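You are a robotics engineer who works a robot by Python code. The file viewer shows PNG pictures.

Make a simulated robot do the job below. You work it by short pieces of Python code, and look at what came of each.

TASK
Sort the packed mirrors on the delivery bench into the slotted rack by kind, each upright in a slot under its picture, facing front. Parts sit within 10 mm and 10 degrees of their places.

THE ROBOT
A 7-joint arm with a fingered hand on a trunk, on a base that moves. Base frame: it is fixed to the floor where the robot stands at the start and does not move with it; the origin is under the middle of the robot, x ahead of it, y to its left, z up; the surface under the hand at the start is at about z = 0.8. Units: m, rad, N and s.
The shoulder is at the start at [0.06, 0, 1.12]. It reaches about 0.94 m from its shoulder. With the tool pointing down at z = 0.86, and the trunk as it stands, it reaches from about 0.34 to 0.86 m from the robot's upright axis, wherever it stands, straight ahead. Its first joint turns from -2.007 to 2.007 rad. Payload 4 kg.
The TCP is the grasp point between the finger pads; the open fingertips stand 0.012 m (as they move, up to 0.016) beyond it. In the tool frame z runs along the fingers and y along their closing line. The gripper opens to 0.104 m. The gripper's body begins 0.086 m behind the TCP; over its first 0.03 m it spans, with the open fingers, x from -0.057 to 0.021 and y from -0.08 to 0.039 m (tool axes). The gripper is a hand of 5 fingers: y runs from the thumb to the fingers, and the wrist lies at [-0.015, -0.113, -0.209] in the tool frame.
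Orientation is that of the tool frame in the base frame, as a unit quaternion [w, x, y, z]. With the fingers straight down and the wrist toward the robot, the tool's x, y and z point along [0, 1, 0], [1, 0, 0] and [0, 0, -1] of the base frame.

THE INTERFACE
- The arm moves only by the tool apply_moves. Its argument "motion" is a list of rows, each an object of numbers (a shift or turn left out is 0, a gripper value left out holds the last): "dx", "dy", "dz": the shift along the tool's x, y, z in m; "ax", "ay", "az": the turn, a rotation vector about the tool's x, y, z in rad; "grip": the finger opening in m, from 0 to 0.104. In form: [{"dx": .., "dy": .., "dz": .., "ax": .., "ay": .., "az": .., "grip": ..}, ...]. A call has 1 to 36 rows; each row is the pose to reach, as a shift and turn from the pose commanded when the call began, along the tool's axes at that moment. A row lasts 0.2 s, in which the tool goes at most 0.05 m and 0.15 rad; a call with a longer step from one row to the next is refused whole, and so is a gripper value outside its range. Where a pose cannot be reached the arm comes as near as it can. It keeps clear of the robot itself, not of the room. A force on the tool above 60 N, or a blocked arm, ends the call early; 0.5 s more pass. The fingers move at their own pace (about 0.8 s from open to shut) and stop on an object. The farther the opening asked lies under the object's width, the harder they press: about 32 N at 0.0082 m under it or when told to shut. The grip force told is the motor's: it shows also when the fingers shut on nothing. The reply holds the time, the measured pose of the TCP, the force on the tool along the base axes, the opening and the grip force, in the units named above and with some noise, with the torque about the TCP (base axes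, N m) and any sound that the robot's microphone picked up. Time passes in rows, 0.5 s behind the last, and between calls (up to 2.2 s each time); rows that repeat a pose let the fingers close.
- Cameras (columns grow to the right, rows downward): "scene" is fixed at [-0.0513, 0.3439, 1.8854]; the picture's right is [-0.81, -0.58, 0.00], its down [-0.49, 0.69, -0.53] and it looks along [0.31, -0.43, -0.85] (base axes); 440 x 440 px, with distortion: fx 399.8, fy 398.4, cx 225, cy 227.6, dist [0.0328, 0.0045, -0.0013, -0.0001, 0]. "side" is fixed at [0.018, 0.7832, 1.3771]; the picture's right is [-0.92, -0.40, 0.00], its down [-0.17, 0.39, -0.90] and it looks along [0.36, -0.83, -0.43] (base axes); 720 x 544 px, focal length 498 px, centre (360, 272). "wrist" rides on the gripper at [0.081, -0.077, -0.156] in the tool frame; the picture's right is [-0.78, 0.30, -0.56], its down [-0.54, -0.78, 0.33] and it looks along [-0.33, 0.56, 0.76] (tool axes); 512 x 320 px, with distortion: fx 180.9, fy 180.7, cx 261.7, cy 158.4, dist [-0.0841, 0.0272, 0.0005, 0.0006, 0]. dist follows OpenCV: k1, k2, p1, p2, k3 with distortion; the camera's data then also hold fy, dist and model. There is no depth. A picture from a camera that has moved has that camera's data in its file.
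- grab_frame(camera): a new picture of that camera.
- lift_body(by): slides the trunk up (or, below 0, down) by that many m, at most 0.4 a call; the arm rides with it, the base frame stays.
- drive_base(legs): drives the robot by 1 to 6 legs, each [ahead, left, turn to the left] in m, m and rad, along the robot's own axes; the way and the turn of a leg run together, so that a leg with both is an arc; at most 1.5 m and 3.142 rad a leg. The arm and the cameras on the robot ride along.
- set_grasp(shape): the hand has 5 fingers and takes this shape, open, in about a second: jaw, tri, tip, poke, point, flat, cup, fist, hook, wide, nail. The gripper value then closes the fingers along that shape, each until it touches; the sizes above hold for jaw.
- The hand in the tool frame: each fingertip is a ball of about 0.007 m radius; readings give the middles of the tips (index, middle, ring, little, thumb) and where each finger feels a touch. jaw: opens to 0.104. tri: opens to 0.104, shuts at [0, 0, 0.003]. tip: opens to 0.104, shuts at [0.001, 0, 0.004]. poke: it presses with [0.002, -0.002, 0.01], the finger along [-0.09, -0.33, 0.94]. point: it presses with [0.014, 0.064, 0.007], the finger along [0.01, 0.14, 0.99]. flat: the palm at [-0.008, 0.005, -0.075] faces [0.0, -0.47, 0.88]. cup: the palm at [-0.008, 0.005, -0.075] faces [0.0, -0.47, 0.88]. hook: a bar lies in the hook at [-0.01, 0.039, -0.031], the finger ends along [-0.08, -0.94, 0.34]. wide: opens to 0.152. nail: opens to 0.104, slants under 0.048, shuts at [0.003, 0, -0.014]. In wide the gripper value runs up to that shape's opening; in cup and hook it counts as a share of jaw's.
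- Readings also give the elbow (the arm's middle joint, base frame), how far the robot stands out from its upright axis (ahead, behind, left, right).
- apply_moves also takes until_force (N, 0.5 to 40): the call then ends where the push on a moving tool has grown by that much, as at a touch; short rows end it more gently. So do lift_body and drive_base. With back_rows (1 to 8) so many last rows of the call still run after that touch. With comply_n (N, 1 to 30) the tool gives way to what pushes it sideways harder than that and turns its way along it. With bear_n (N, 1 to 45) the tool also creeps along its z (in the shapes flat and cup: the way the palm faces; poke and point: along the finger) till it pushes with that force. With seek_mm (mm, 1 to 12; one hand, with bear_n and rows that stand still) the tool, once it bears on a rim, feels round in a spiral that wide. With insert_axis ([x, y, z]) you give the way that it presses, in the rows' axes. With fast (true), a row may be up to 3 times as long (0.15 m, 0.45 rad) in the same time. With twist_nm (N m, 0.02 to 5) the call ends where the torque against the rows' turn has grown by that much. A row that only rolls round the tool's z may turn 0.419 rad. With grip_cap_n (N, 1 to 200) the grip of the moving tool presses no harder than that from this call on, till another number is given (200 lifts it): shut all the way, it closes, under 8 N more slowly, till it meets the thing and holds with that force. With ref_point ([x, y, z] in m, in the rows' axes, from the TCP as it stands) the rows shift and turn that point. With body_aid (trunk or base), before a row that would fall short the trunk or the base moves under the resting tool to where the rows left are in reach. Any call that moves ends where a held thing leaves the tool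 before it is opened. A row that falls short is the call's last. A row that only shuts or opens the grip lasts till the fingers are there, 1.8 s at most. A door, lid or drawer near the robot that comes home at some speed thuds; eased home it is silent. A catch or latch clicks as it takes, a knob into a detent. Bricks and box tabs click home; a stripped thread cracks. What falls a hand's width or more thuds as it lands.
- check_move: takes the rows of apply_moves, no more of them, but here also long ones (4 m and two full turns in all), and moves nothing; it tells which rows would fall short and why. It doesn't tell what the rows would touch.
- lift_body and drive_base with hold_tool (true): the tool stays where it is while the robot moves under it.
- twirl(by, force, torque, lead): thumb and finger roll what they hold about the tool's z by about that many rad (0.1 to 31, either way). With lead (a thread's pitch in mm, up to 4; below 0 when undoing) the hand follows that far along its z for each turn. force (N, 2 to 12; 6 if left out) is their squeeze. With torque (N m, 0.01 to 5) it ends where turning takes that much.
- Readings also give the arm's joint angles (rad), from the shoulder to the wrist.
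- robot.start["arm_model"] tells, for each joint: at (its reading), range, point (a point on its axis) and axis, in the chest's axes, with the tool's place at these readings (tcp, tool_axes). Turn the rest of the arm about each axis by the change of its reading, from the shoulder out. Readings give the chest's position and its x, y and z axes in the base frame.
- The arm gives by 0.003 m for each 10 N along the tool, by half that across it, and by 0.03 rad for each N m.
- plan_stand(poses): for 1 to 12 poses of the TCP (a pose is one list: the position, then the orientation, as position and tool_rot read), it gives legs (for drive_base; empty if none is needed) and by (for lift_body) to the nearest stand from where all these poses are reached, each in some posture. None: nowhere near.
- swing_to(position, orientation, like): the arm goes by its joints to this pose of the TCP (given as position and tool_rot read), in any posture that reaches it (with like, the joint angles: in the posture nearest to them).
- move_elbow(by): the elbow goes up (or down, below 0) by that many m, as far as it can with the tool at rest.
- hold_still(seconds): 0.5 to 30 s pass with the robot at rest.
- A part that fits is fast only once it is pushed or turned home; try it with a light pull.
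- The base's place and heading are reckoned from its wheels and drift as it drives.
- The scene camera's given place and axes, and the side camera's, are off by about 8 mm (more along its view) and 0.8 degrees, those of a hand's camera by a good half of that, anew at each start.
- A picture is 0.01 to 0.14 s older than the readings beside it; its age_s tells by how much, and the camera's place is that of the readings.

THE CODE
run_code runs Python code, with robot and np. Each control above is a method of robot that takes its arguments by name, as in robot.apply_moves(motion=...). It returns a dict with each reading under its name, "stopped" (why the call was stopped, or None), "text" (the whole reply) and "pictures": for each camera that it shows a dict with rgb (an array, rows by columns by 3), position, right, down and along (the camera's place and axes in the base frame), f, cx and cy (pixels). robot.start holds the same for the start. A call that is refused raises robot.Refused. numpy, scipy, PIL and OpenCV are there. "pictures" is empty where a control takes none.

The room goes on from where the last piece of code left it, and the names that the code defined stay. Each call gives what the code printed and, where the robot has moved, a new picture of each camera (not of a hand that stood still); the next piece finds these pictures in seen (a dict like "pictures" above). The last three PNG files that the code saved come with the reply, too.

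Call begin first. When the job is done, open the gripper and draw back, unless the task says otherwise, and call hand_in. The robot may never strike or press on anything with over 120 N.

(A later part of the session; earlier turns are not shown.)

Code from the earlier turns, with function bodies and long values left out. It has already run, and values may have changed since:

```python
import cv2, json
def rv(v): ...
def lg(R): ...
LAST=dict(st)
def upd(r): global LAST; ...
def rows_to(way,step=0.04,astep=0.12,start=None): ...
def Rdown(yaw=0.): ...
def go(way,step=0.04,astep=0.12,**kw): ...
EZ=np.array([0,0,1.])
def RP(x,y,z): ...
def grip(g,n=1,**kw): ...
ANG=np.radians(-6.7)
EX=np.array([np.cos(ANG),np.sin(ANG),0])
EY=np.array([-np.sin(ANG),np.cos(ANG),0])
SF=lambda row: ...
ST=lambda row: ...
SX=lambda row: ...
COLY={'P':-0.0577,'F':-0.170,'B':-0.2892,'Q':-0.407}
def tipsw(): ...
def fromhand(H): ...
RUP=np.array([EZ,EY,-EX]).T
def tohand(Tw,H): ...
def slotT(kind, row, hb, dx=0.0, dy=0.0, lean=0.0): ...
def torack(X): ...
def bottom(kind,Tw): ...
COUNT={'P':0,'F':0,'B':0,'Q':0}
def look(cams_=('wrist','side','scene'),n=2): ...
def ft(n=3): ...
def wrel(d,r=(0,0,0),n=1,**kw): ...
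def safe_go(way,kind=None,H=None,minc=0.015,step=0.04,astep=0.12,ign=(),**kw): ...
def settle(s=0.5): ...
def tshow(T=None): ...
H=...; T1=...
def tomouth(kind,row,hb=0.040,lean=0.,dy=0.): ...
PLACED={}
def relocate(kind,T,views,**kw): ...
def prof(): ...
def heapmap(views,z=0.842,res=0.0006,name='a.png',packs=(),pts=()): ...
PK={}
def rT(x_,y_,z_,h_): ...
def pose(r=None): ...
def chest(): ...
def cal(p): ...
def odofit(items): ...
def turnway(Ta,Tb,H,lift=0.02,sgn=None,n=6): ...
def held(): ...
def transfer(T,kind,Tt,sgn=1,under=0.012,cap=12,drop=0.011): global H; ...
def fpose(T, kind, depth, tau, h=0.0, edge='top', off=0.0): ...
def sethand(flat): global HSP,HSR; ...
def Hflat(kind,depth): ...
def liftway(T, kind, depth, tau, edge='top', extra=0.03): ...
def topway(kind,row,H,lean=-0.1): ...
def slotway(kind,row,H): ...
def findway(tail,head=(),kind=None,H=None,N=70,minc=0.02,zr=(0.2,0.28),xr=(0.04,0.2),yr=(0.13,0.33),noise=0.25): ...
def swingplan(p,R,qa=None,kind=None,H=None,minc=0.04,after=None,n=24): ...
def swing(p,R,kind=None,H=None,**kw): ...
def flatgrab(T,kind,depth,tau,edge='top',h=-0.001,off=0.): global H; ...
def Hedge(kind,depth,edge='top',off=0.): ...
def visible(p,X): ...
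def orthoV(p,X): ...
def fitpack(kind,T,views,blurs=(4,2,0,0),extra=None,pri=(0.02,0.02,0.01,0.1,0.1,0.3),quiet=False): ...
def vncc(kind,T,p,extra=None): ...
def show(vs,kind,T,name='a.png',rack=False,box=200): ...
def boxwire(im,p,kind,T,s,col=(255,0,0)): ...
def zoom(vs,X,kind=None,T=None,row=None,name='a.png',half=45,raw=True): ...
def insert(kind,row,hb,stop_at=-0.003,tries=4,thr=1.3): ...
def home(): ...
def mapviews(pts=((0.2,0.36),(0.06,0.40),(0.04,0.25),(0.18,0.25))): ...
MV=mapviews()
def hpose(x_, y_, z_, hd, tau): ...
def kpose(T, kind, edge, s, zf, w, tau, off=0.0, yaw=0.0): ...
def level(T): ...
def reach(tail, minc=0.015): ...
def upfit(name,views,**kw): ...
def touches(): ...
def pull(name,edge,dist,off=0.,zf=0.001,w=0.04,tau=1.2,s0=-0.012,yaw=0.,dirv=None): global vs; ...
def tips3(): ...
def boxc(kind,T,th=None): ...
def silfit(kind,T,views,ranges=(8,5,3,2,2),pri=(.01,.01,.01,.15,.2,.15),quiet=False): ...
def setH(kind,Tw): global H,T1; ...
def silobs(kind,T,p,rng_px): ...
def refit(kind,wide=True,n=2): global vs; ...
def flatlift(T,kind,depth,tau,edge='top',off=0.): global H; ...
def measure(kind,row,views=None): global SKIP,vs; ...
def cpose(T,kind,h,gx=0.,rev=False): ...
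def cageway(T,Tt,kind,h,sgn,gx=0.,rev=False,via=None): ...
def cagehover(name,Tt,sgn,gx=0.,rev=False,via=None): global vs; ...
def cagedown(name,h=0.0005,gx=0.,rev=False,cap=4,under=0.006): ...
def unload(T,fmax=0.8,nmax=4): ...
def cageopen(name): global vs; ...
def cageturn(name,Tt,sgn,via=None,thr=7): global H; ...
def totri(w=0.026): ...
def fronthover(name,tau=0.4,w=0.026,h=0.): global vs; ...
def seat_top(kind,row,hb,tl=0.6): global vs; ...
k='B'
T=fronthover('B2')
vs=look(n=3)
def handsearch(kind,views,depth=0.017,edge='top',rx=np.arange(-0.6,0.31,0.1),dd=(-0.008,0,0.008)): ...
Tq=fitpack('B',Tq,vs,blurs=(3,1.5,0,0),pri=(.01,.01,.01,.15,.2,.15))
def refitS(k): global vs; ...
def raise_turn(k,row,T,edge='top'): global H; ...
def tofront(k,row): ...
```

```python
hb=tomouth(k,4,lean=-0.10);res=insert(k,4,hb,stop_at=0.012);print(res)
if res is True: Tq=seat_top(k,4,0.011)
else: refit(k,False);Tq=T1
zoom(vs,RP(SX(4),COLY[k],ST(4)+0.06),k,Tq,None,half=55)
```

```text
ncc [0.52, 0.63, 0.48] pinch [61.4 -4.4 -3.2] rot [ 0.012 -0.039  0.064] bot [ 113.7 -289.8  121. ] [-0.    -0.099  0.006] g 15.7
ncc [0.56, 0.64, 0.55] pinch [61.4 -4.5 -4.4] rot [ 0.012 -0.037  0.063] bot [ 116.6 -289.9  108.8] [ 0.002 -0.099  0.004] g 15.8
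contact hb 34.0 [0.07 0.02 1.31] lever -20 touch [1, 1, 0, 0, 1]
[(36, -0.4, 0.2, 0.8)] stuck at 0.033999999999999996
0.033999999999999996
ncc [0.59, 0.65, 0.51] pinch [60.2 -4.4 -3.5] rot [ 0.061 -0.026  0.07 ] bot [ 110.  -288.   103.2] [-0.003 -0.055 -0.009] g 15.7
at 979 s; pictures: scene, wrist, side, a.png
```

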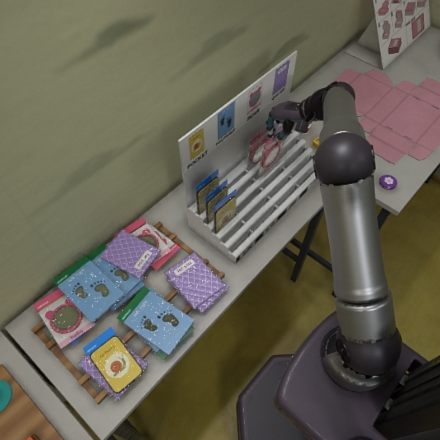

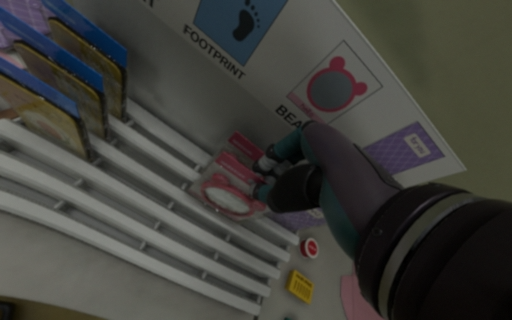

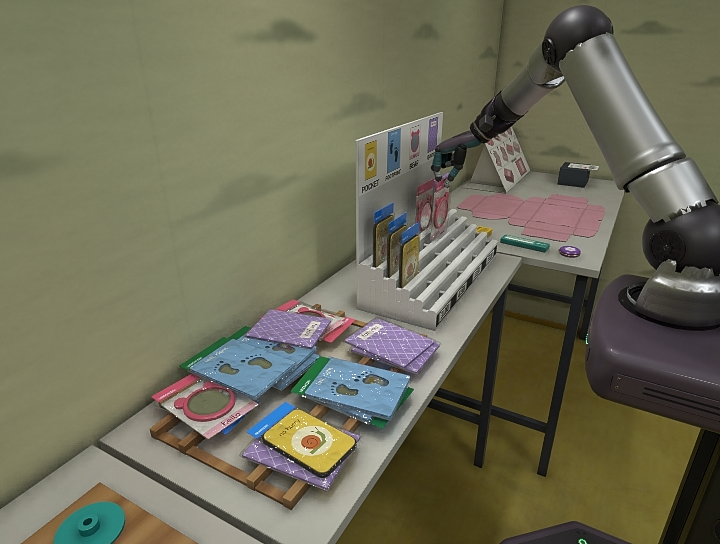

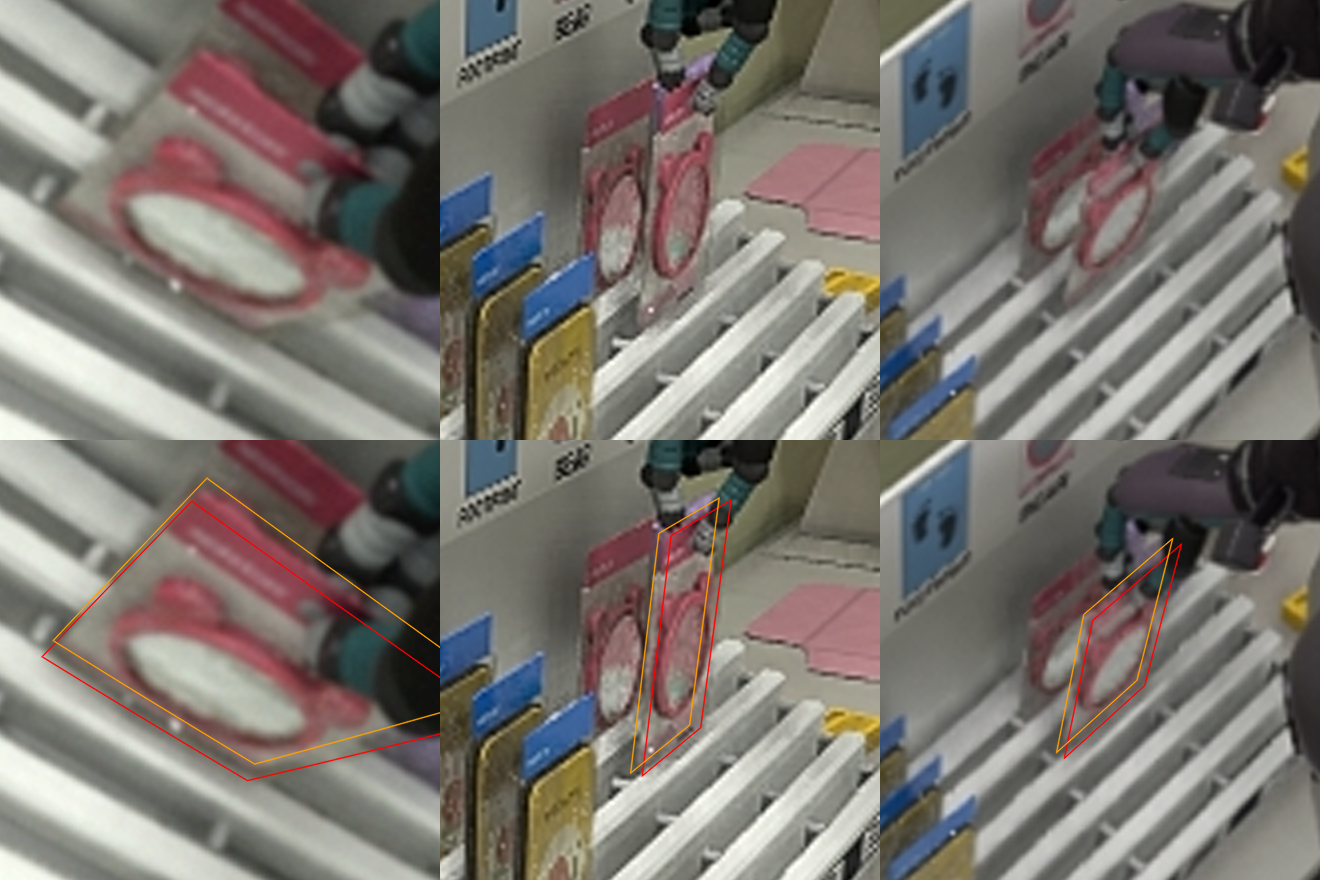

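```python
def tomouth(kind,row,hb=0.041,lean=-0.1,dy=0.,dx=None,first=True):
    if dx is None: dx=(0.001 if row==5 else 0.003)+(0.001 if kind in 'BQ' else 0)
    if first:
        go([tohand(slotT(kind,row,max(hb,0.052),dx=-0.003,lean=lean,dy=dy),H)],step=0.012,astep=0.04)
        go([tohand(slotT(kind,row,hb,dx=-0.002,lean=lean,dy=dy),H)],step=0.006,astep=0.04)
    refit(kind,False)
    go([tohand(slotT(kind,row,hb,dx=dx,lean=lean,dy=dy),H)],step=0.003,astep=0.03);return hb
wrel(EZ*0.007,n=3);hb=tomouth(k,4,first=False);H_=H;refit(k,False);H=H_;print(ft(2)[0].round(1))
res=insert(k,4,hb,stop_at=0.012);print(res)
if res is True: Tq=seat_top(k,4,0.011)
else: refit(k,False);Tq=T1
zoom(vs,RP(SX(4),COLY[k],ST(4)+0.06),k,Tq,None,half=55)
```

```text
ncc [0.58, 0.66, 0.52] pinch [61.1 -4.3 -3. ] rot [ 0.064 -0.025  0.063] bot [ 110.6 -287.6  109.4] [ 0.004 -0.051 -0.01 ] g 16.6
ncc [0.53, 0.63, 0.5] pinch [61.1 -1.9 -3.6] rot [ 0.071 -0.015  0.042] bot [ 119.1 -288.9  108.8] [ 0.018 -0.087 -0.009] g 16.5
[ 0.5  0.3 -0.6]
[(32, -0.3, -0.7, 0.3)] end, dx,dy 0 0
True
floor at hb -1.0 [-0.4 -0.7  3.2]
None [0.1 0.1 0.1] [[130.5, -284.4, 213.6], [129.6, -301.2, 213.6], [106.9, -292.8, 199.9]]
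PLACED B 4 err mm [ 8.3 -3.9 -2.3] deg [-0.4 -2.3  0.1] [(0.72, 0.67), (0.62, 0.67), (0.54, 0.62)]
at 1021 s; pictures: scene, wrist, side, a.png
```

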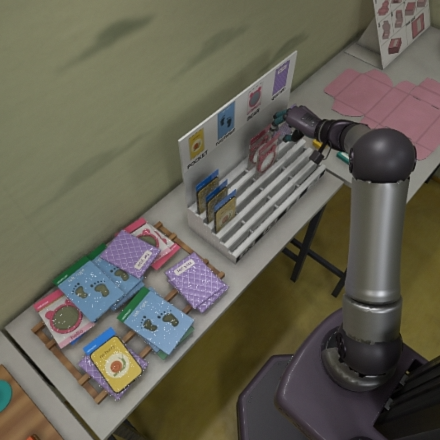

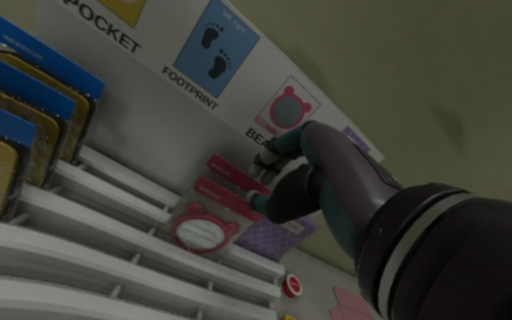

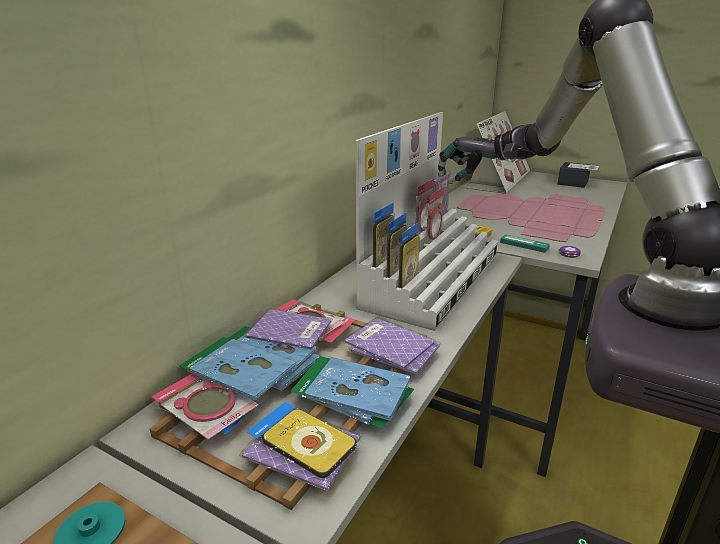

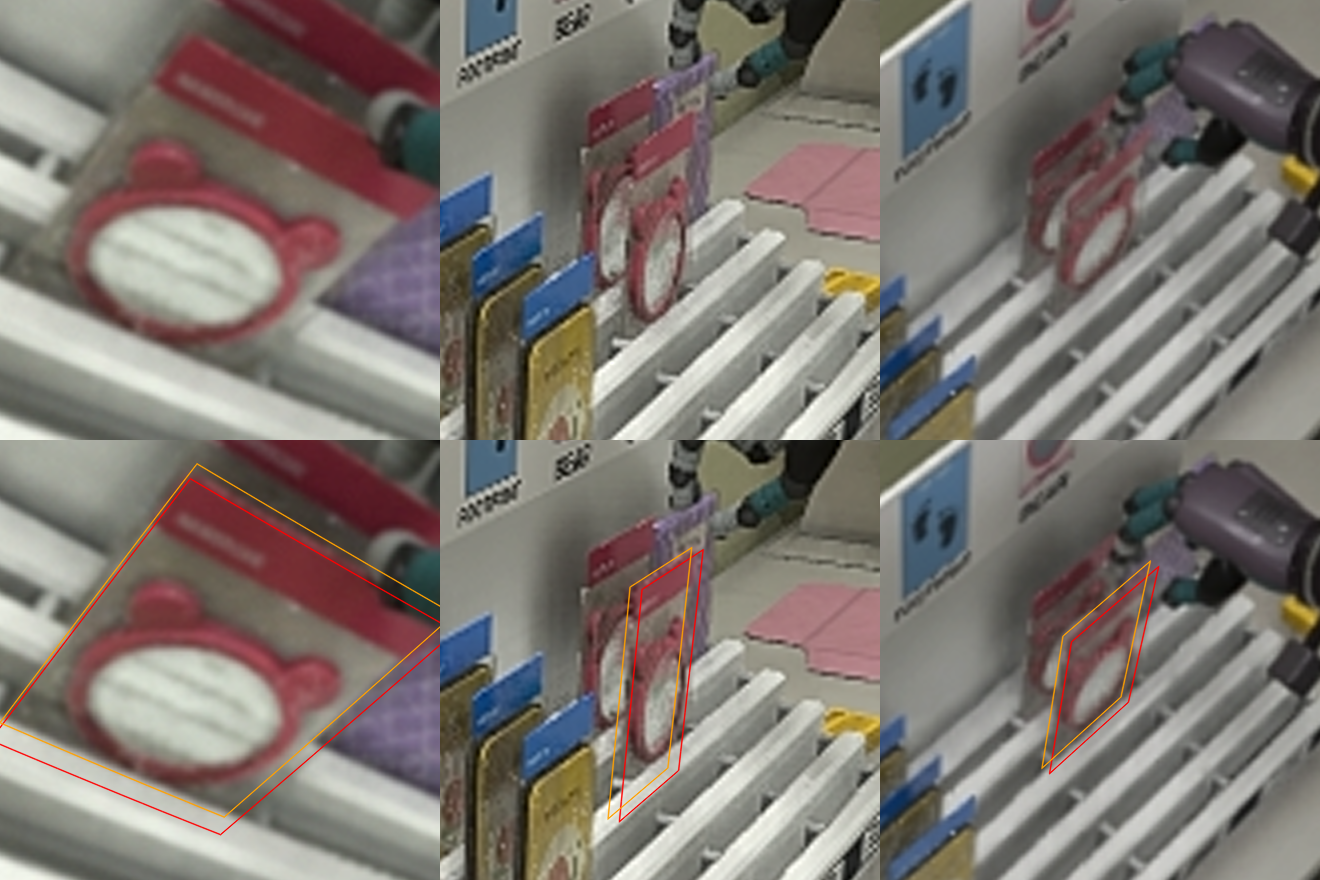

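```python
del PK['B2']
for (kk,row),Tq in PLACED.items():
    b,a=bottom(kk,Tq);print(kk,row,((b-[SX(row),COLY[kk],SF(row)])*1000).round(1),np.degrees(a).round(1))
side0=[v for v in MV if v['cam']=='side'][0]
def shift(a,b,box):
    x0,y0,x1,y1=box;A=cv2.cvtColor(a['rgb'],cv2.COLOR_RGB2GRAY).astype(np.float32)[y0:y1,x0:x1];B=cv2.cvtColor(b['rgb'],cv2.COLOR_RGB2GRAY).astype(np.float32)[y0:y1,x0:x1]
    w=np.eye(2,3,dtype=np.float32);cc,w=cv2.findTransformECC(A,B,w,cv2.MOTION_TRANSLATION);return round(cc,3),w[:,2].round(2)
print(shift(side0,vs[1],(355,285,450,335)),shift(side0,vs[1],(445,235,500,300)))
home();MV=mapviews(((0.2,0.36),(0.06,0.40),(0.04,0.25),(0.05,0.13)))
for n_,kk,T_ in(('P4','P',rT(0.04,0.415,0.037,-0.12)),('F3','F',rT(0.04,0.275,0.037,0.12)),('Q2','Q',rT(0.037,0.12,0.036,-0.15))):
    PK[n_]=(kk,relocate(kk,T_,MV))
heapmap(MV,z=0.837,packs=list(PK.values()))
```

```text
P 4 [-1.8  1.4 -1.7] [ 0.4  0.6 -0.9]
P 3 [-0.6  0.4 -2. ] [ 0.1  1.3 -0.8]
B 5 [ 3.3 -1.6 -0.7] [-2.  -1.   0.1]
Q 5 [ 5.  -0.6 -6.9] [ 0.2  0.6 -0.3]
B 4 [ 8.3 -3.9 -2.3] [-0.4 -2.3  0.1]
(0.951, array([ 0.09, -0.11], dtype=float32)) (0.983, array([0.04, 0.01], dtype=float32))
swing 0.82 0.063 0.16 [-0.4   0.39 -0.23  1.69 -0.04  0.7   0.87] -> [-0.403, 0.387, -0.234, 1.688, -0.04, 0.702, 0.867]
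P rack [ 39.1 422.3  35. ] head -0.125 n [0.015 0.009 1.   ] ncc [0.9, 0.94, 0.93, 0, 0.87, 0.91]
F rack [ 37.3 276.6  36. ] head 0.137 n [ 0.018 -0.004  1.   ] ncc [0.61, 0.76, 0.84, 0.82, 0.8, 0.86]
Q rack [ 46.2 121.9  36.3] head -0.156 n [ 0.033 -0.029  0.999] ncc [0.16, 0, 0.63, 0.56, 0.55, 0.61]
at 1037 s; pictures: scene, wrist, side, a.png
```

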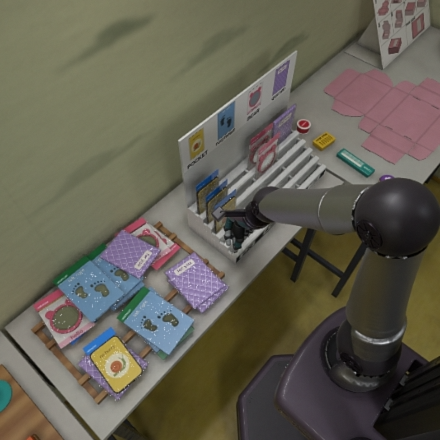

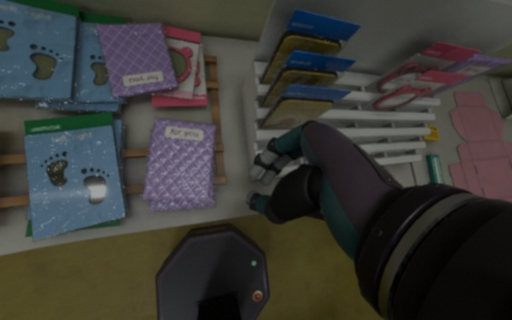

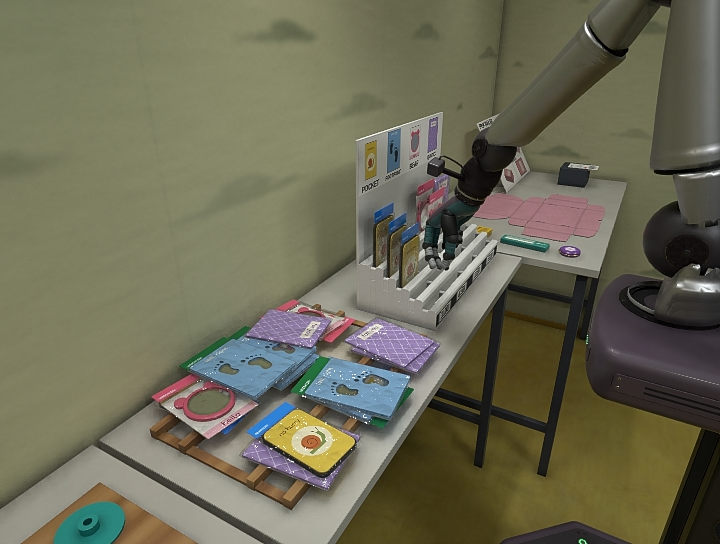

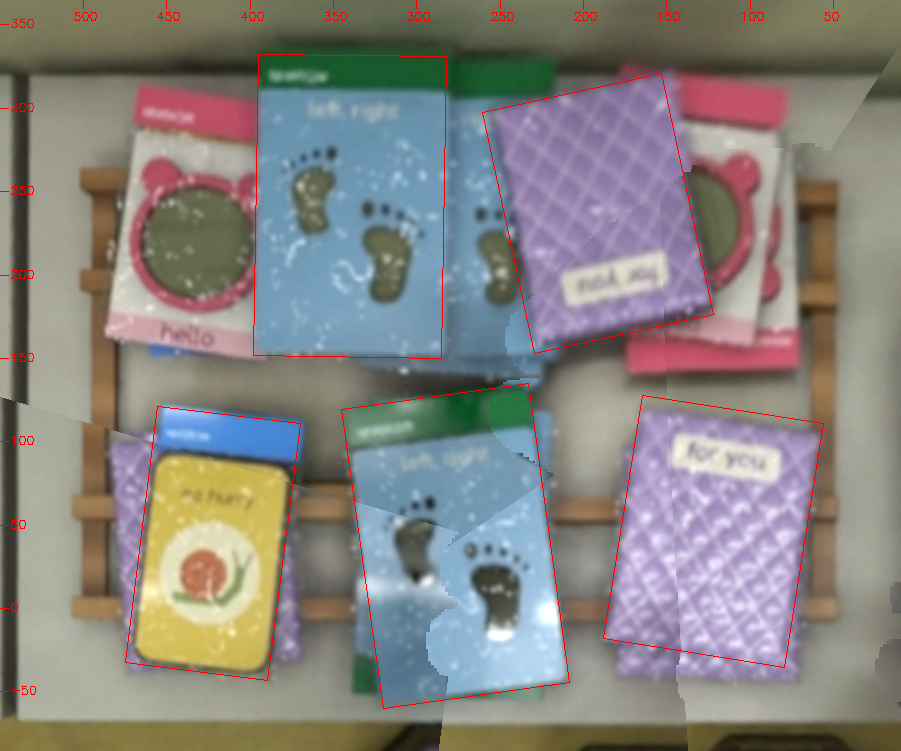

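```python
XO={'P':0.,'F':0.002,'B':0.004,'Q':0.004}
def seat_top(kind,row,hb,tl=0.6):
    global vs
    F0=ft(3)[0]
    while hb>-0.006:
        wrel(-EZ*0.0015);hb-=0.0015;F=ft(1)[0]-F0
        if F[2]>1.0:
            F=ft(2)[0]-F0
            if F[2]>1.0: break
    print('floor at hb %.1f'%(hb*1000),F.round(1))
    assert hb<0.0055
    wrel(EZ*0.001)
    grip(0.0145 if kind=='Q' else 0.012);settle()
    p,R=pose();b=torack(p+R@np.array([0,0,0.004]));R2=rv(EY*-tl)@Rdown(ANG);t2=RP(SX(row)+0.002+XO[kind],b[1],b[2]-0.001);o=np.array([0,0,0.004])
    Rm=R@rv(0.75*lg(R.T@R2));tm=RP(*b)+(t2-RP(*b))*0.3
    way=[(tm-Rm@o,Rm),(t2-R2@o,R2)];c=robot.check_move(motion=rows_to(way+[(way[-1][0]+EZ*0.04,R2)]))['text'];assert 'every row is in reach' in c,c
    r=go(way,step=0.003,astep=0.04,until_force=2.5);settle();print(r['stopped'],ft(1)[0].round(1),(torack(tipsw()[[0,1,4]])*1000).round(1).tolist())
    wrel(EZ*0.036,n=8);wrel(EZ*0.02-EX*0.02,n=3);settle(1.0)
    COUNT[kind]=6-row;return measure(kind,row)
def tomouth(kind,row,hb=0.041,lean=-0.1,dy=0.,dx=None,first=True):
    if dx is None: dx=XO[kind]+(0.000 if row==5 else 0.0015)
    if first:
        go([tohand(slotT(kind,row,max(hb,0.052),dx=dx-0.005,lean=lean,dy=dy),H)],step=0.012,astep=0.04)
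        go([tohand(slotT(kind,row,hb,dx=dx-0.003,lean=lean,dy=dy),H)],step=0.006,astep=0.04)
    refit(kind,False)
    go([tohand(slotT(kind,row,hb,dx=dx,lean=lean,dy=dy),H)],step=0.003,astep=0.03);return hb
home()
Tt=rT(0.008,0.425,0.037,np.pi)
T=cagehover('P4',Tt,1,via=(0.035,0.435))
```

```text
swing 0.91 0.106 0.01 [-0.23  0.38 -0.    1.69 -0.19  0.71  0.98] -> [-0.241, 0.379, -0.026, 1.686, -0.173, 0.714, 0.967]
{'heap': (-0.012, 0), 'wall': (0.204, 1), 'P3': (0.273, 18), 'P4': (0.277, 18)}
way score 0.98 [-1.    1.11 -0.76  1.58 -1.47 -1.14  1.04] 70
P rack [ 38.4 421.9  35.5] head -0.142 n [ 0.011 -0.019  1.   ] ncc [0.87, 0.86, 0.83, 0.86]
[-0.948, 1.18, -0.274, 0.939, -0.171, 1.543, 2.536] (array([-1.0065,  1.1099, -0.7685,  1.58  , -1.4661, -1.1457,  1.0362]), np.float64(9.799841857397848e-05), np.float64(0.1203475953135123), np.float64(0.44382081466673196))
at 1048 s; pictures: scene, wrist, side, a.png
```

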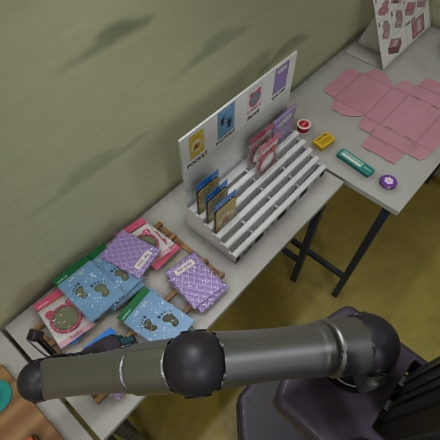

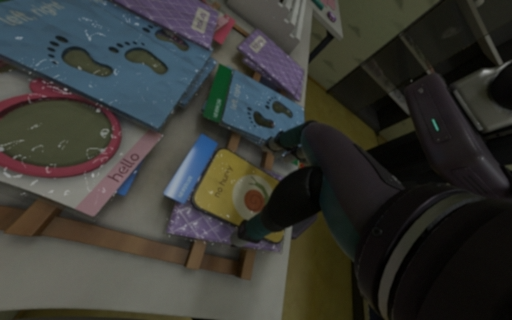

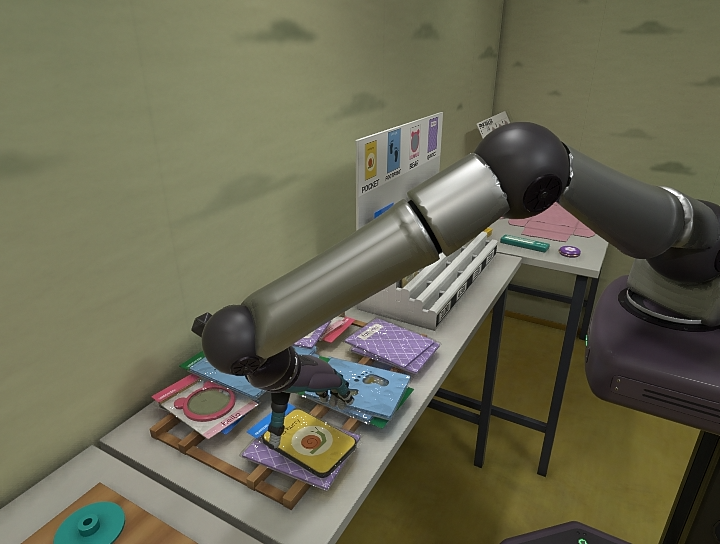

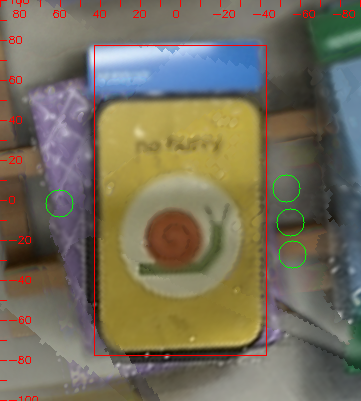

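```python
cagedown('P4',h=-0.002,cap=7,under=0.008)
wrel(EZ*0.004,n=3);settle();tshow(level(PK['P4'][1]))
if sum(touches())>=3:
    k,T=PK['P4'];PK['P4']=(k,(T[0]+EZ*0.003,T[1]))
    if cageturn('P4',Tt,1,via=(0.035,0.435)):
        wrel(-EZ*0.003,n=3);settle();tshow();k,T=PK['P4'];PK['P4']=(k,(T[0]-EZ*0.003,T[1]));cageopen('P4')
```

```text
w0.1022 g0.2 Fz0.1 i 55.4,3.7 | m 57.0,3.5 | r 58.0,1.0 | t -58.1,1.9 h[ 9.3  8.6 10.4  9.2]
free w0.0963 g0.0 Fz1.0 i 55.4,3.7 | m 57.0,3.5 | r 58.0,1.0 | t -58.1,1.9 >-0.3,7.1 h[-1.7 -2.4 -0.7 -1.8]
w0.0840 g6.9 Fz2.7 i 48.3,4.3 >-6.2,-0.2 | m 49.6,4.3 >-1.1,6.2 | r 49.0,-0.7 >-6.0,1.9 | t -49.4,3.2 >2.0,3.0 h[-1.  -1.8  2.4 -0.8]
[[6.5, -49.2], [-10.2, -50.6], [-27.1, -50.0], [0.2, 48.5]]
w0.0837 g7.1 Fz-0.7 i 48.3,4.3 >-6.4,-0.2 | m 49.6,4.3 >-7.2,-0.5 | r 49.0,-0.7 >-6.2,1.8 | t -49.4,3.2 >6.1,-0.8 h[1.7 0.9 5.1 1.3]
in hand: centre [ 0.2 -1.2  2.1] rot [ 0.012 -0.048  0.001]
w0.0837 g6.7 Fz-0.8 i 48.3,4.3 >-6.3,-0.5 | m 47.9,4.2 >-5.2,0.1 | r 48.6,1.2 >-5.6,-0.3 | t -49.6,2.3 >5.2,-0.2 h[ 0.5 -0.3  1.9  0.9]
w0.0837 g7.3 Fz-0.7 i 48.3,4.3 >-6.2,-0.4 | m 47.9,4.2 >-4.1,-0.8 | r 47.2,-0.5 >-4.5,1.2 | t -48.7,2.7 >4.7,-0.7 h[ 0.1 -0.7  3.2  0.6]
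w0.0836 g7.1 Fz-0.1 i 48.3,4.3 >-6.4,-0.5 | m 47.9,4.2 >-5.9,1.6 | r 47.2,-0.5 >-4.5,1.8 | t -48.7,2.7 >4.3,1.1 h[-2.5 -3.2  0.8 -2.7]
w0.0836 g6.7 Fz-0.2 i 48.3,4.3 >-6.2,0.0 | m 47.9,4.2 >-4.9,-0.2 | r 47.2,-0.5 >-4.3,2.2 | t -48.7,2.7 >4.2,-0.3 h[-2.4 -3.2  0.8 -2.7]
w0.0836 g6.8 Fz-0.7 i 48.3,4.3 >-5.9,-0.6 | m 47.9,4.2 >-4.7,0.4 | r 47.2,-0.5 >-3.9,1.3 | t -48.7,2.7 >4.8,-1.0 h[-0.2 -1.   2.9  0.3]
w0.0836 g7.1 Fz-0.8 i 48.3,4.3 >-6.3,0.4 | m 47.9,4.2 >-4.4,0.1 | r 47.2,-0.5 >-4.5,1.0 | t -48.7,2.7 >4.2,-0.7 h[-2.3 -3.   1.  -2.1]
w0.0836 g7.6 Fz-0.6 i 48.3,4.3 >-6.4,-0.4 | m 47.9,4.2 >-5.9,-0.2 | r 47.2,-0.5 >-4.5,1.2 | t -48.7,2.7 >4.5,-0.6 h[-1.8 -2.5  1.5 -1.6]
w0.0833 g7.4 Fz1.2 i 48.3,4.3 >-6.1,-0.2 | m 47.9,4.2 >-1.4,3.6 | r 47.2,-0.5 >-3.6,1.9 | t -48.7,2.7 >4.9,0.9 
P rack [  6.4 424.3  35.4] head 3.151 n [-0.008 -0.     1.   ] ncc [0.87, 0.9, 0.91]
at 1092 s; pictures: scene, wrist, side, a.png
```

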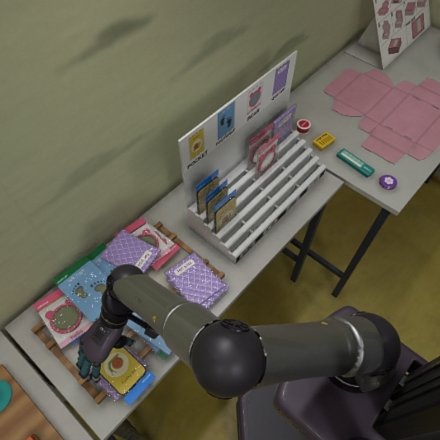

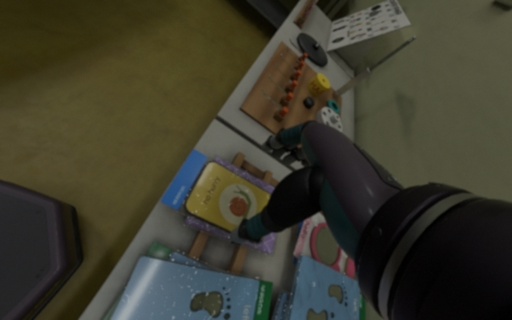

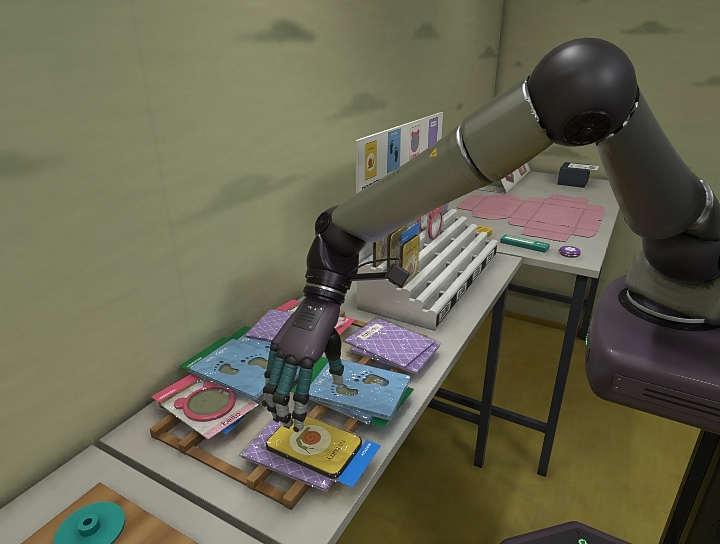

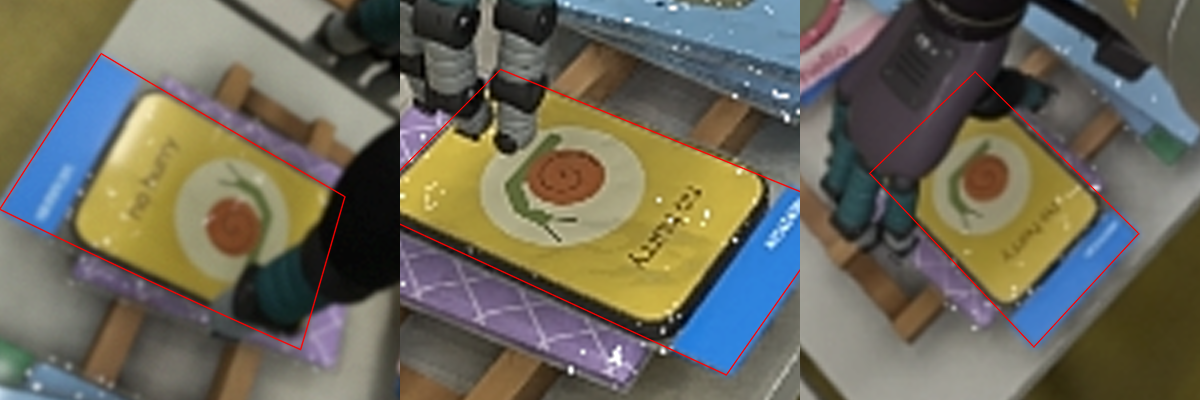

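```python
def flatlift(T,kind,depth,tau,edge='top',off=0.):
    global H
    grip(0.0,grip_cap_n=6);settle(0.8);tshow()
    if not held(): print('EMPTY');return False
    p,R=pose();p0=fpose(T,kind,depth,tau,edge=edge)[0];lw=liftway(T,kind,depth,tau,edge)
    go([(w[0]-p0+p,R) for w in lw[:1]],step=0.005);settle();tshow()
    go([(w[0]-p0+p,R) for w in lw[1:-1]],step=0.007);settle();tshow()
    grip(0.0,grip_cap_n=13 if kind=='Q' else 16);settle(0.8)
    wrel(EZ*0.03,n=3);settle();tips3()
    H=Hedge(kind,depth,edge,off);return held()
k='P';tau=0.7;T=fronthover('P4',tau)
if flatgrab(T,k,0.017,tau) and flatlift(T,k,0.017,tau): refitS(k);show(vs,k,T1)
```

```text
swing 1.41 0.116 0.17 [-1.04  0.4   0.    1.85 -0.27  0.8  -1.93] -> [-0.995, 0.396, 0.058, 1.848, -0.298, 0.798, -1.911]
P rack [  6.  424.6  36.2] head 3.141 n [0.009 0.007 1.   ] ncc [0.9, 0.89, 0.9, 0.92]
[-1.08, 0.782, -0.058, 1.873, -0.412, 0.396, -1.745]
free [[74.4, 7.1, -21.1], [74.4, -10.7, -22.2], [48.2, -2.1, 10.9]]
w0.0258 g0.1 Fz0.1 i 20.0,3.6 | m 20.9,4.2 | r -7.1,-54.7 | t -21.3,3.1 
w0.0051 g6.1 Fz0.6 i 4.4,3.2 >1.4,-9.4 | m 3.8,3.2 >-5.7,-2.4 | r -6.9,-63.5 | t -14.0,1.4 >-1.6,8.4 
w0.0020 g6.1 Fz-0.0 i 1.2,2.7 >-4.7,-1.3 | m 2.1,2.9 >-5.4,-2.9 | r -5.2,-64.8 | t -12.2,1.8 >0.2,8.7 
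w0.0010 g6.6 Fz-0.1 i 1.2,2.7 >-4.4,0.8 | m 0.3,2.9 >-5.4,-0.1 | r -5.2,-64.8 | t -11.3,1.4 >6.2,0.2 
t1120 w0.2 g15.7 8.0 1.8 4.2* | -11.7 -1.1 2.8* | 0.8 -10.1 2.4*
[[1.37, -0.05, 0.0, 0.1], [1.29, -0.1, -0.008, 0.1], [1.15, -0.05, -0.008, 0.1], [1.07, -0.05, 0.0, 0.0]]
P rack [ 27.1 426.2 116. ] head 3.182 n [ 0.676 -0.233  0.699] ncc [0.7, 0.01, 0.85]
pinch [58.9  0.1 -8.8] rot [-0.089 -0.025  0.151] bot [ 79.3 429.1  58.7] [ 2.778 -0.129  1.154] g 16.6
at 1120 s; pictures: scene, wrist, side, a.png
```

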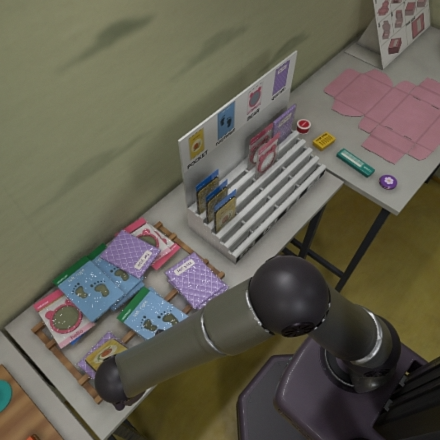

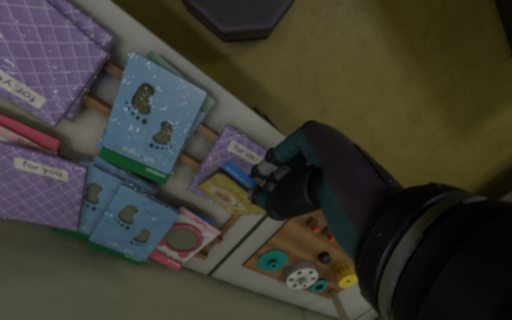

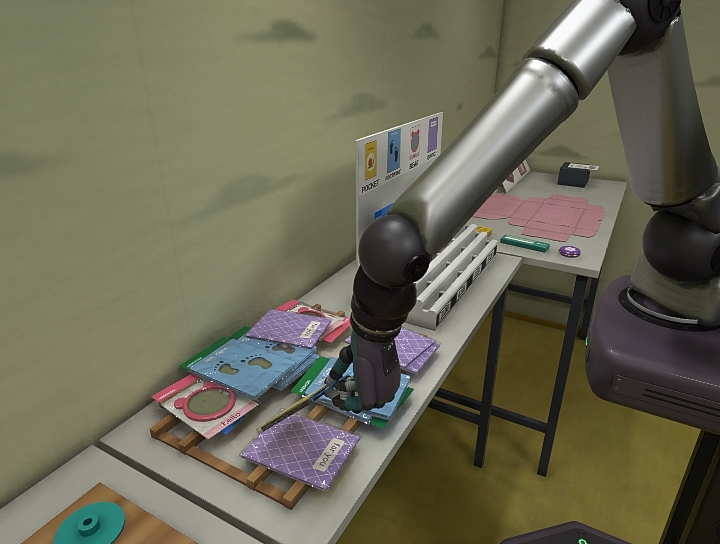

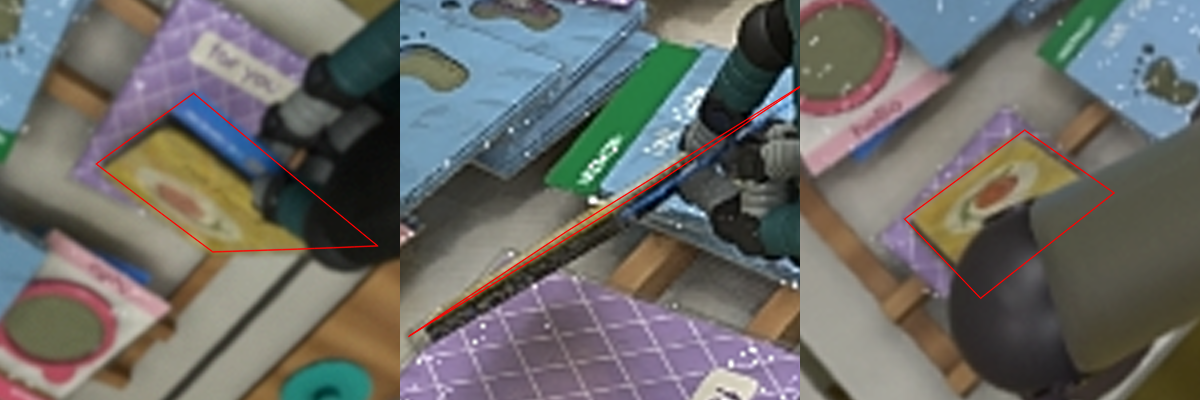

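```python
grip(0,grip_cap_n=12);settle();tips3()
raise_turn(k,2,T);show(vs,k,T1,'b.png');tofront(k,2);tips3()
```

```text
t1122 w0.2 g12.3 7.4 1.4 2.7* | -9.5 0.5 4.7* | -0.7 -9.6 1.3*
t1126 w0.2 g12.1 7.4 1.4 2.7* | -8.3 -0.5 3.9* | -0.6 -9.8 2.6*
swing 1.04 0.056 0.04 [-0.17  0.01 -0.04  1.98 -0.15  0.52  0.23] -> [-0.178, 0.003, -0.045, 1.976, -0.148, 0.525, 0.227]
[[1.93, 0.1, -0.008, 0.1], [1.83, 0.15, 0.0, 0.1], [1.66, 0.15, -0.008, 0.1], [1.59, 0.1, -0.008, 0.0]]
P rack [ 19.4 141.2 254.2] head 0.194 n [-0.96   0.267  0.08 ] ncc [0.77, 0.83, 0.78]
pinch [63.8 -0.8 -9. ] rot [ 0.084 -0.022  0.157] bot [ 16.8 139.3 176.6] [-0.153  0.083  0.023] g 11.6
t1130 w0.2 g11.6 8.3 2.4 3.8* | -6.9 -0.9 2.6* | 1.2 -9.5 1.8*
ncc [0.62, 0.36, 0.36] pinch [73.6  1.1 -5.7] rot [0.136 0.019 0.08 ] bot [-25.6 -52.8  83.7] [ 0.078  0.006 -0.034] g 12.4
ncc [0.62, 0.44, 0.46] pinch [71.3  1.8 -5.6] rot [ 0.16  -0.001  0.1  ] bot [ 37.9 -58.4  95.2] [-0.022 -0.08   0.024] g 11.5
t1136 w0.2 g11.5 9.5 1.3 4.2* | -8.6 0.8 4.1* | 0.7 -10.7 2.2*
at 1136 s; pictures: scene, wrist, side, b.png, a.png
```

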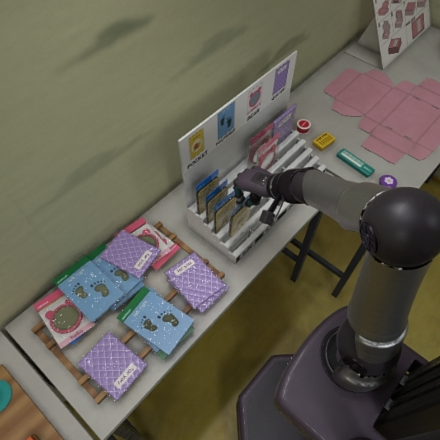

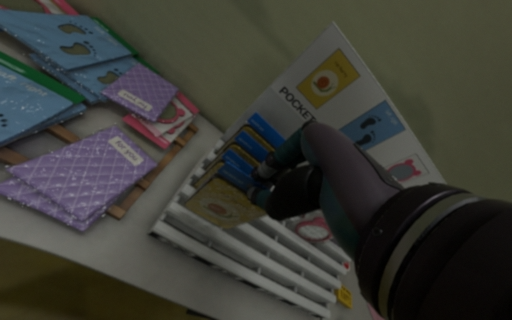

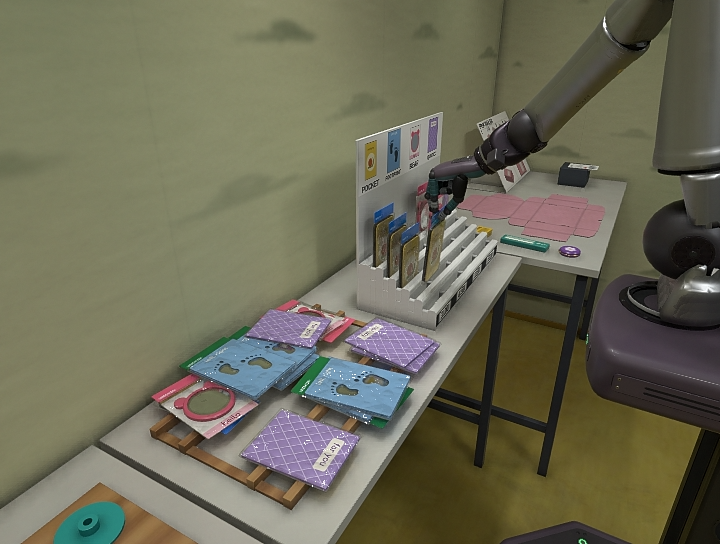

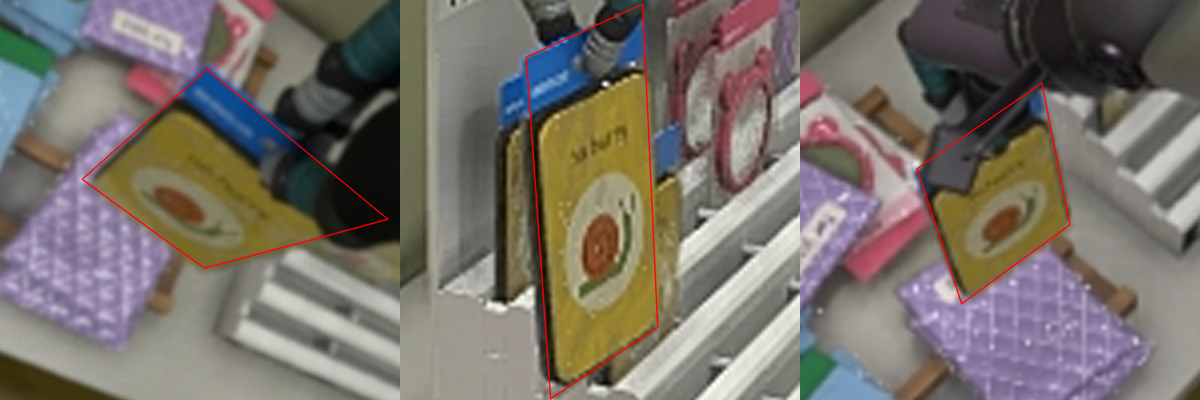

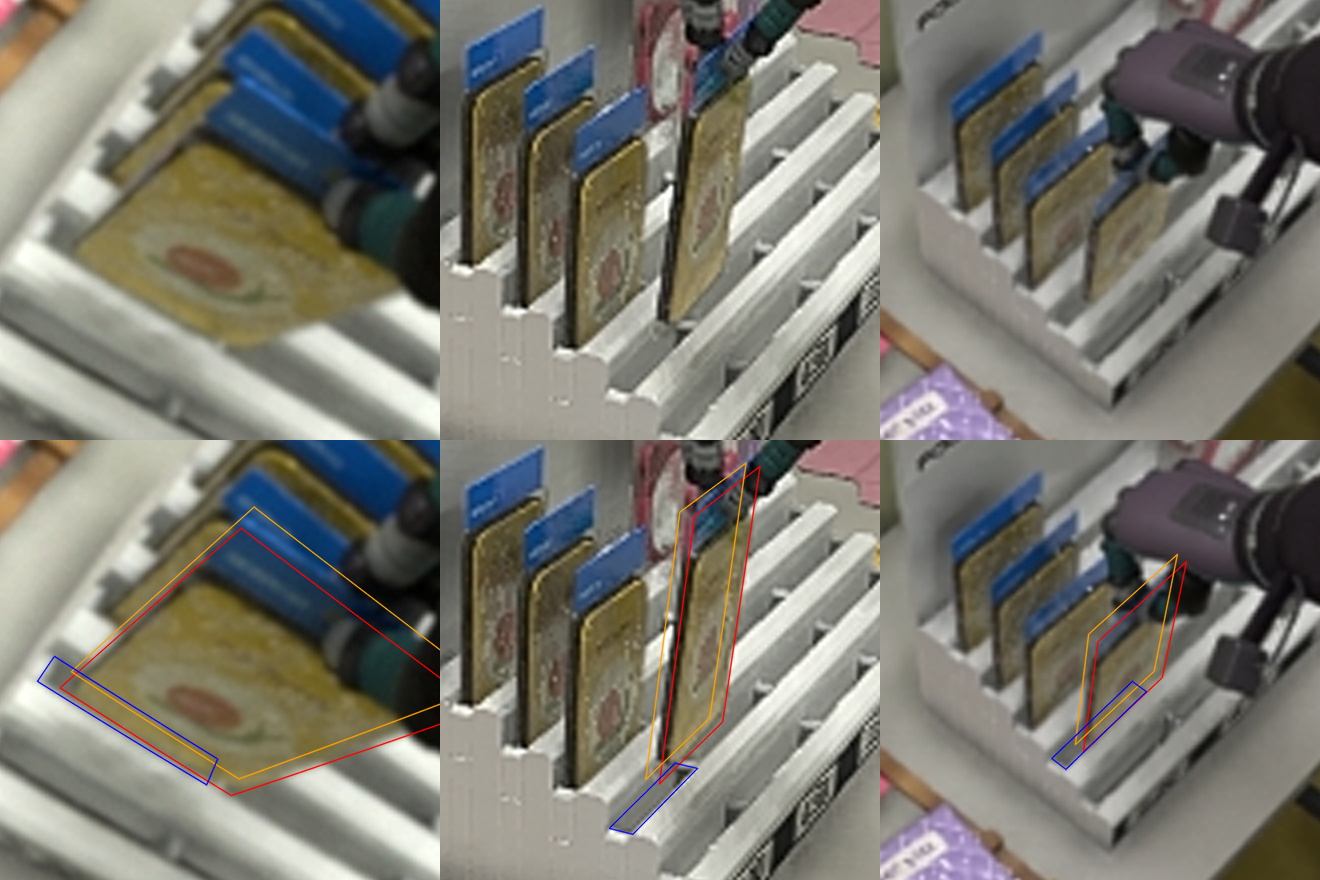

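```python
for ini in [(0.1,0,0.0),(0.15,0,0.0),(0.15,0,0.05),(0.1,0.004,-0.05),(0.2,0,0.1)]:
    Hh=Hedge('P',0.014+ini[1]);o=np.array([0,0,0.004]);M=rv([ini[0],0,ini[2]]);Hh=(o+M@(Hh[0]-o)+[0,-0.004,0],M@Hh[1])
    for sub in([0,1,2],[0]):
        Tq=fitpack('P',fromhand(Hh),[vs[i] for i in sub],blurs=(3,1.5,0,0),pri=(.005,.005,.005,.1,.1,.1),quiet=True);print(sub,[vncc('P',Tq,v)[0] for v in vs],end=' ');setH('P',Tq)
print(LAST['touch'])
zoom(vs,T1[0]+EZ*0.05,k,None,None,half=27,raw=False)
```

```text
[0, 1, 2] [0.63, 0.55, 0.49] pinch [66.3  0.9 -8. ] rot [0.159 0.009 0.055] bot [ 35.2 -56.6 100. ] [ 0.024 -0.08   0.019] g 11.5
[0] [0.64, 0.49, 0.48] pinch [67.3  1.2 -6.9] rot [0.165 0.006 0.066] bot [ 35.4 -57.2  99. ] [ 0.012 -0.074  0.021] g 11.5
[0, 1, 2] [0.63, 0.55, 0.49] pinch [66.3  0.9 -8. ] rot [0.159 0.009 0.054] bot [ 35.1 -56.5 100. ] [ 0.024 -0.08   0.019] g 11.5
[0] [0.64, 0.5, 0.48] pinch [67.1  1.2 -7.1] rot [0.164 0.007 0.064] bot [ 35.3 -57.1  99.3] [ 0.014 -0.075  0.021] g 11.5
[0, 1, 2] [0.63, 0.55, 0.49] pinch [66.3  0.9 -8. ] rot [0.159 0.009 0.055] bot [ 35.1 -56.6 100. ] [ 0.024 -0.08   0.019] g 11.5
[0] [0.64, 0.49, 0.48] pinch [67.2  1.2 -7. ] rot [0.165 0.006 0.067] bot [ 35.4 -57.2  99.1] [ 0.012 -0.075  0.021] g 11.5
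[0, 1, 2] [0.63, 0.55, 0.49] pinch [66.2  0.9 -8. ] rot [0.159 0.009 0.055] bot [ 35.2 -56.6 100. ] [ 0.023 -0.08   0.019] g 11.5
[0] [0.42, 0.22, 0.23] pinch [57.5 -1.6 -9.8] rot [ 0.09  -0.005 -0.03 ] bot [ 42.  -56.4 109.3] [ 0.108 -0.148  0.04 ] g 11.5
[0, 1, 2] [0.63, 0.55, 0.49] pinch [66.3  0.9 -8. ] rot [0.159 0.009 0.055] bot [ 35.1 -56.5 100. ] [ 0.024 -0.08   0.019] g 11.5
[0] [0.64, 0.49, 0.48] pinch [67.2  1.3 -6.9] rot [0.166 0.007 0.066] bot [ 35.4 -57.1  99.1] [ 0.013 -0.074  0.02 ] g 11.5
[[0.0097, -0.0043, 0.0026], [-0.0089, -0.0047, 0.0022], None, None, [0.0001, -0.0063, 0.0025]]
at 1136 s; pictures: a.png
```

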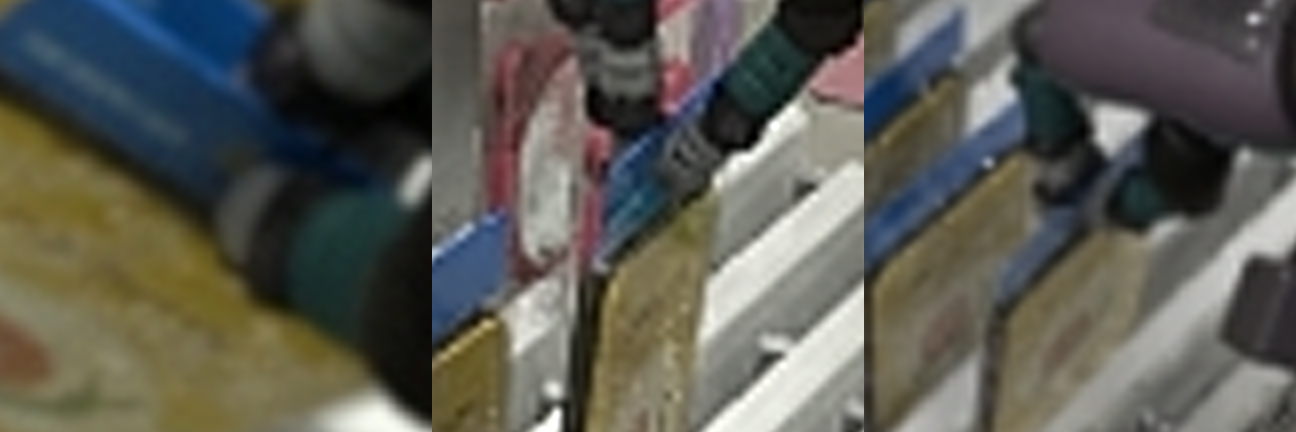

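```python
Hh=Hedge('P',0.014);o=np.array([0,0,0.004]);M=rv([0.15,0,0.05]);Hh=(o+M@(Hh[0]-o)+[0,-0.004,0],M@Hh[1])
setH('P',fitpack('P',fromhand(Hh),vs,blurs=(3,1.5,0,0),pri=(.005,.005,.005,.1,.1,.1),quiet=True))
def put(k,row,lean=-0.08,first=True,**kw):
    hb=tomouth(k,row,lean=lean,first=first,**kw);res=insert(k,row,hb,stop_at=0.012);print(res)
    if res is True: Tq=seat_top(k,row,0.011)
    else: refit(k,False);Tq=T1
    zoom(vs,RP(SX(row),COLY[k],ST(row)+0.06),k,Tq,None if res is True else row,half=55);return res
put('P',2,lean=-0.07)
```

```text
pinch [66.3  0.9 -8. ] rot [0.159 0.009 0.055] bot [ 35.1 -56.6 100. ] [ 0.024 -0.08   0.019] g 11.5
ncc [0.65, 0.58, 0.5] pinch [63.9 -0.4 -9.5] rot [0.163 0.008 0.049] bot [ 50.1 -53.7  75.4] [ 0.007 -0.066 -0.   ] g 12.0
[(23, -0.2, -0.3, 0.6)] end, dx,dy 0 0
True
floor at hb 0.5 [-0.2 -0.5  2.1]
None [ 0.2 -0.2 -0. ] [[67.8, -48.6, 182.9], [67.5, -66.4, 182.9], [45.3, -57.2, 168.5]]
PLACED P 2 err mm [ 0.3  2.9 -0.3] deg [ 1.6  1.1 -0.7] [(0.82, 0.78), (0.66, 0.79), (0.6, 0.76)]
at 1180 s; pictures: scene, wrist, side, a.png
```

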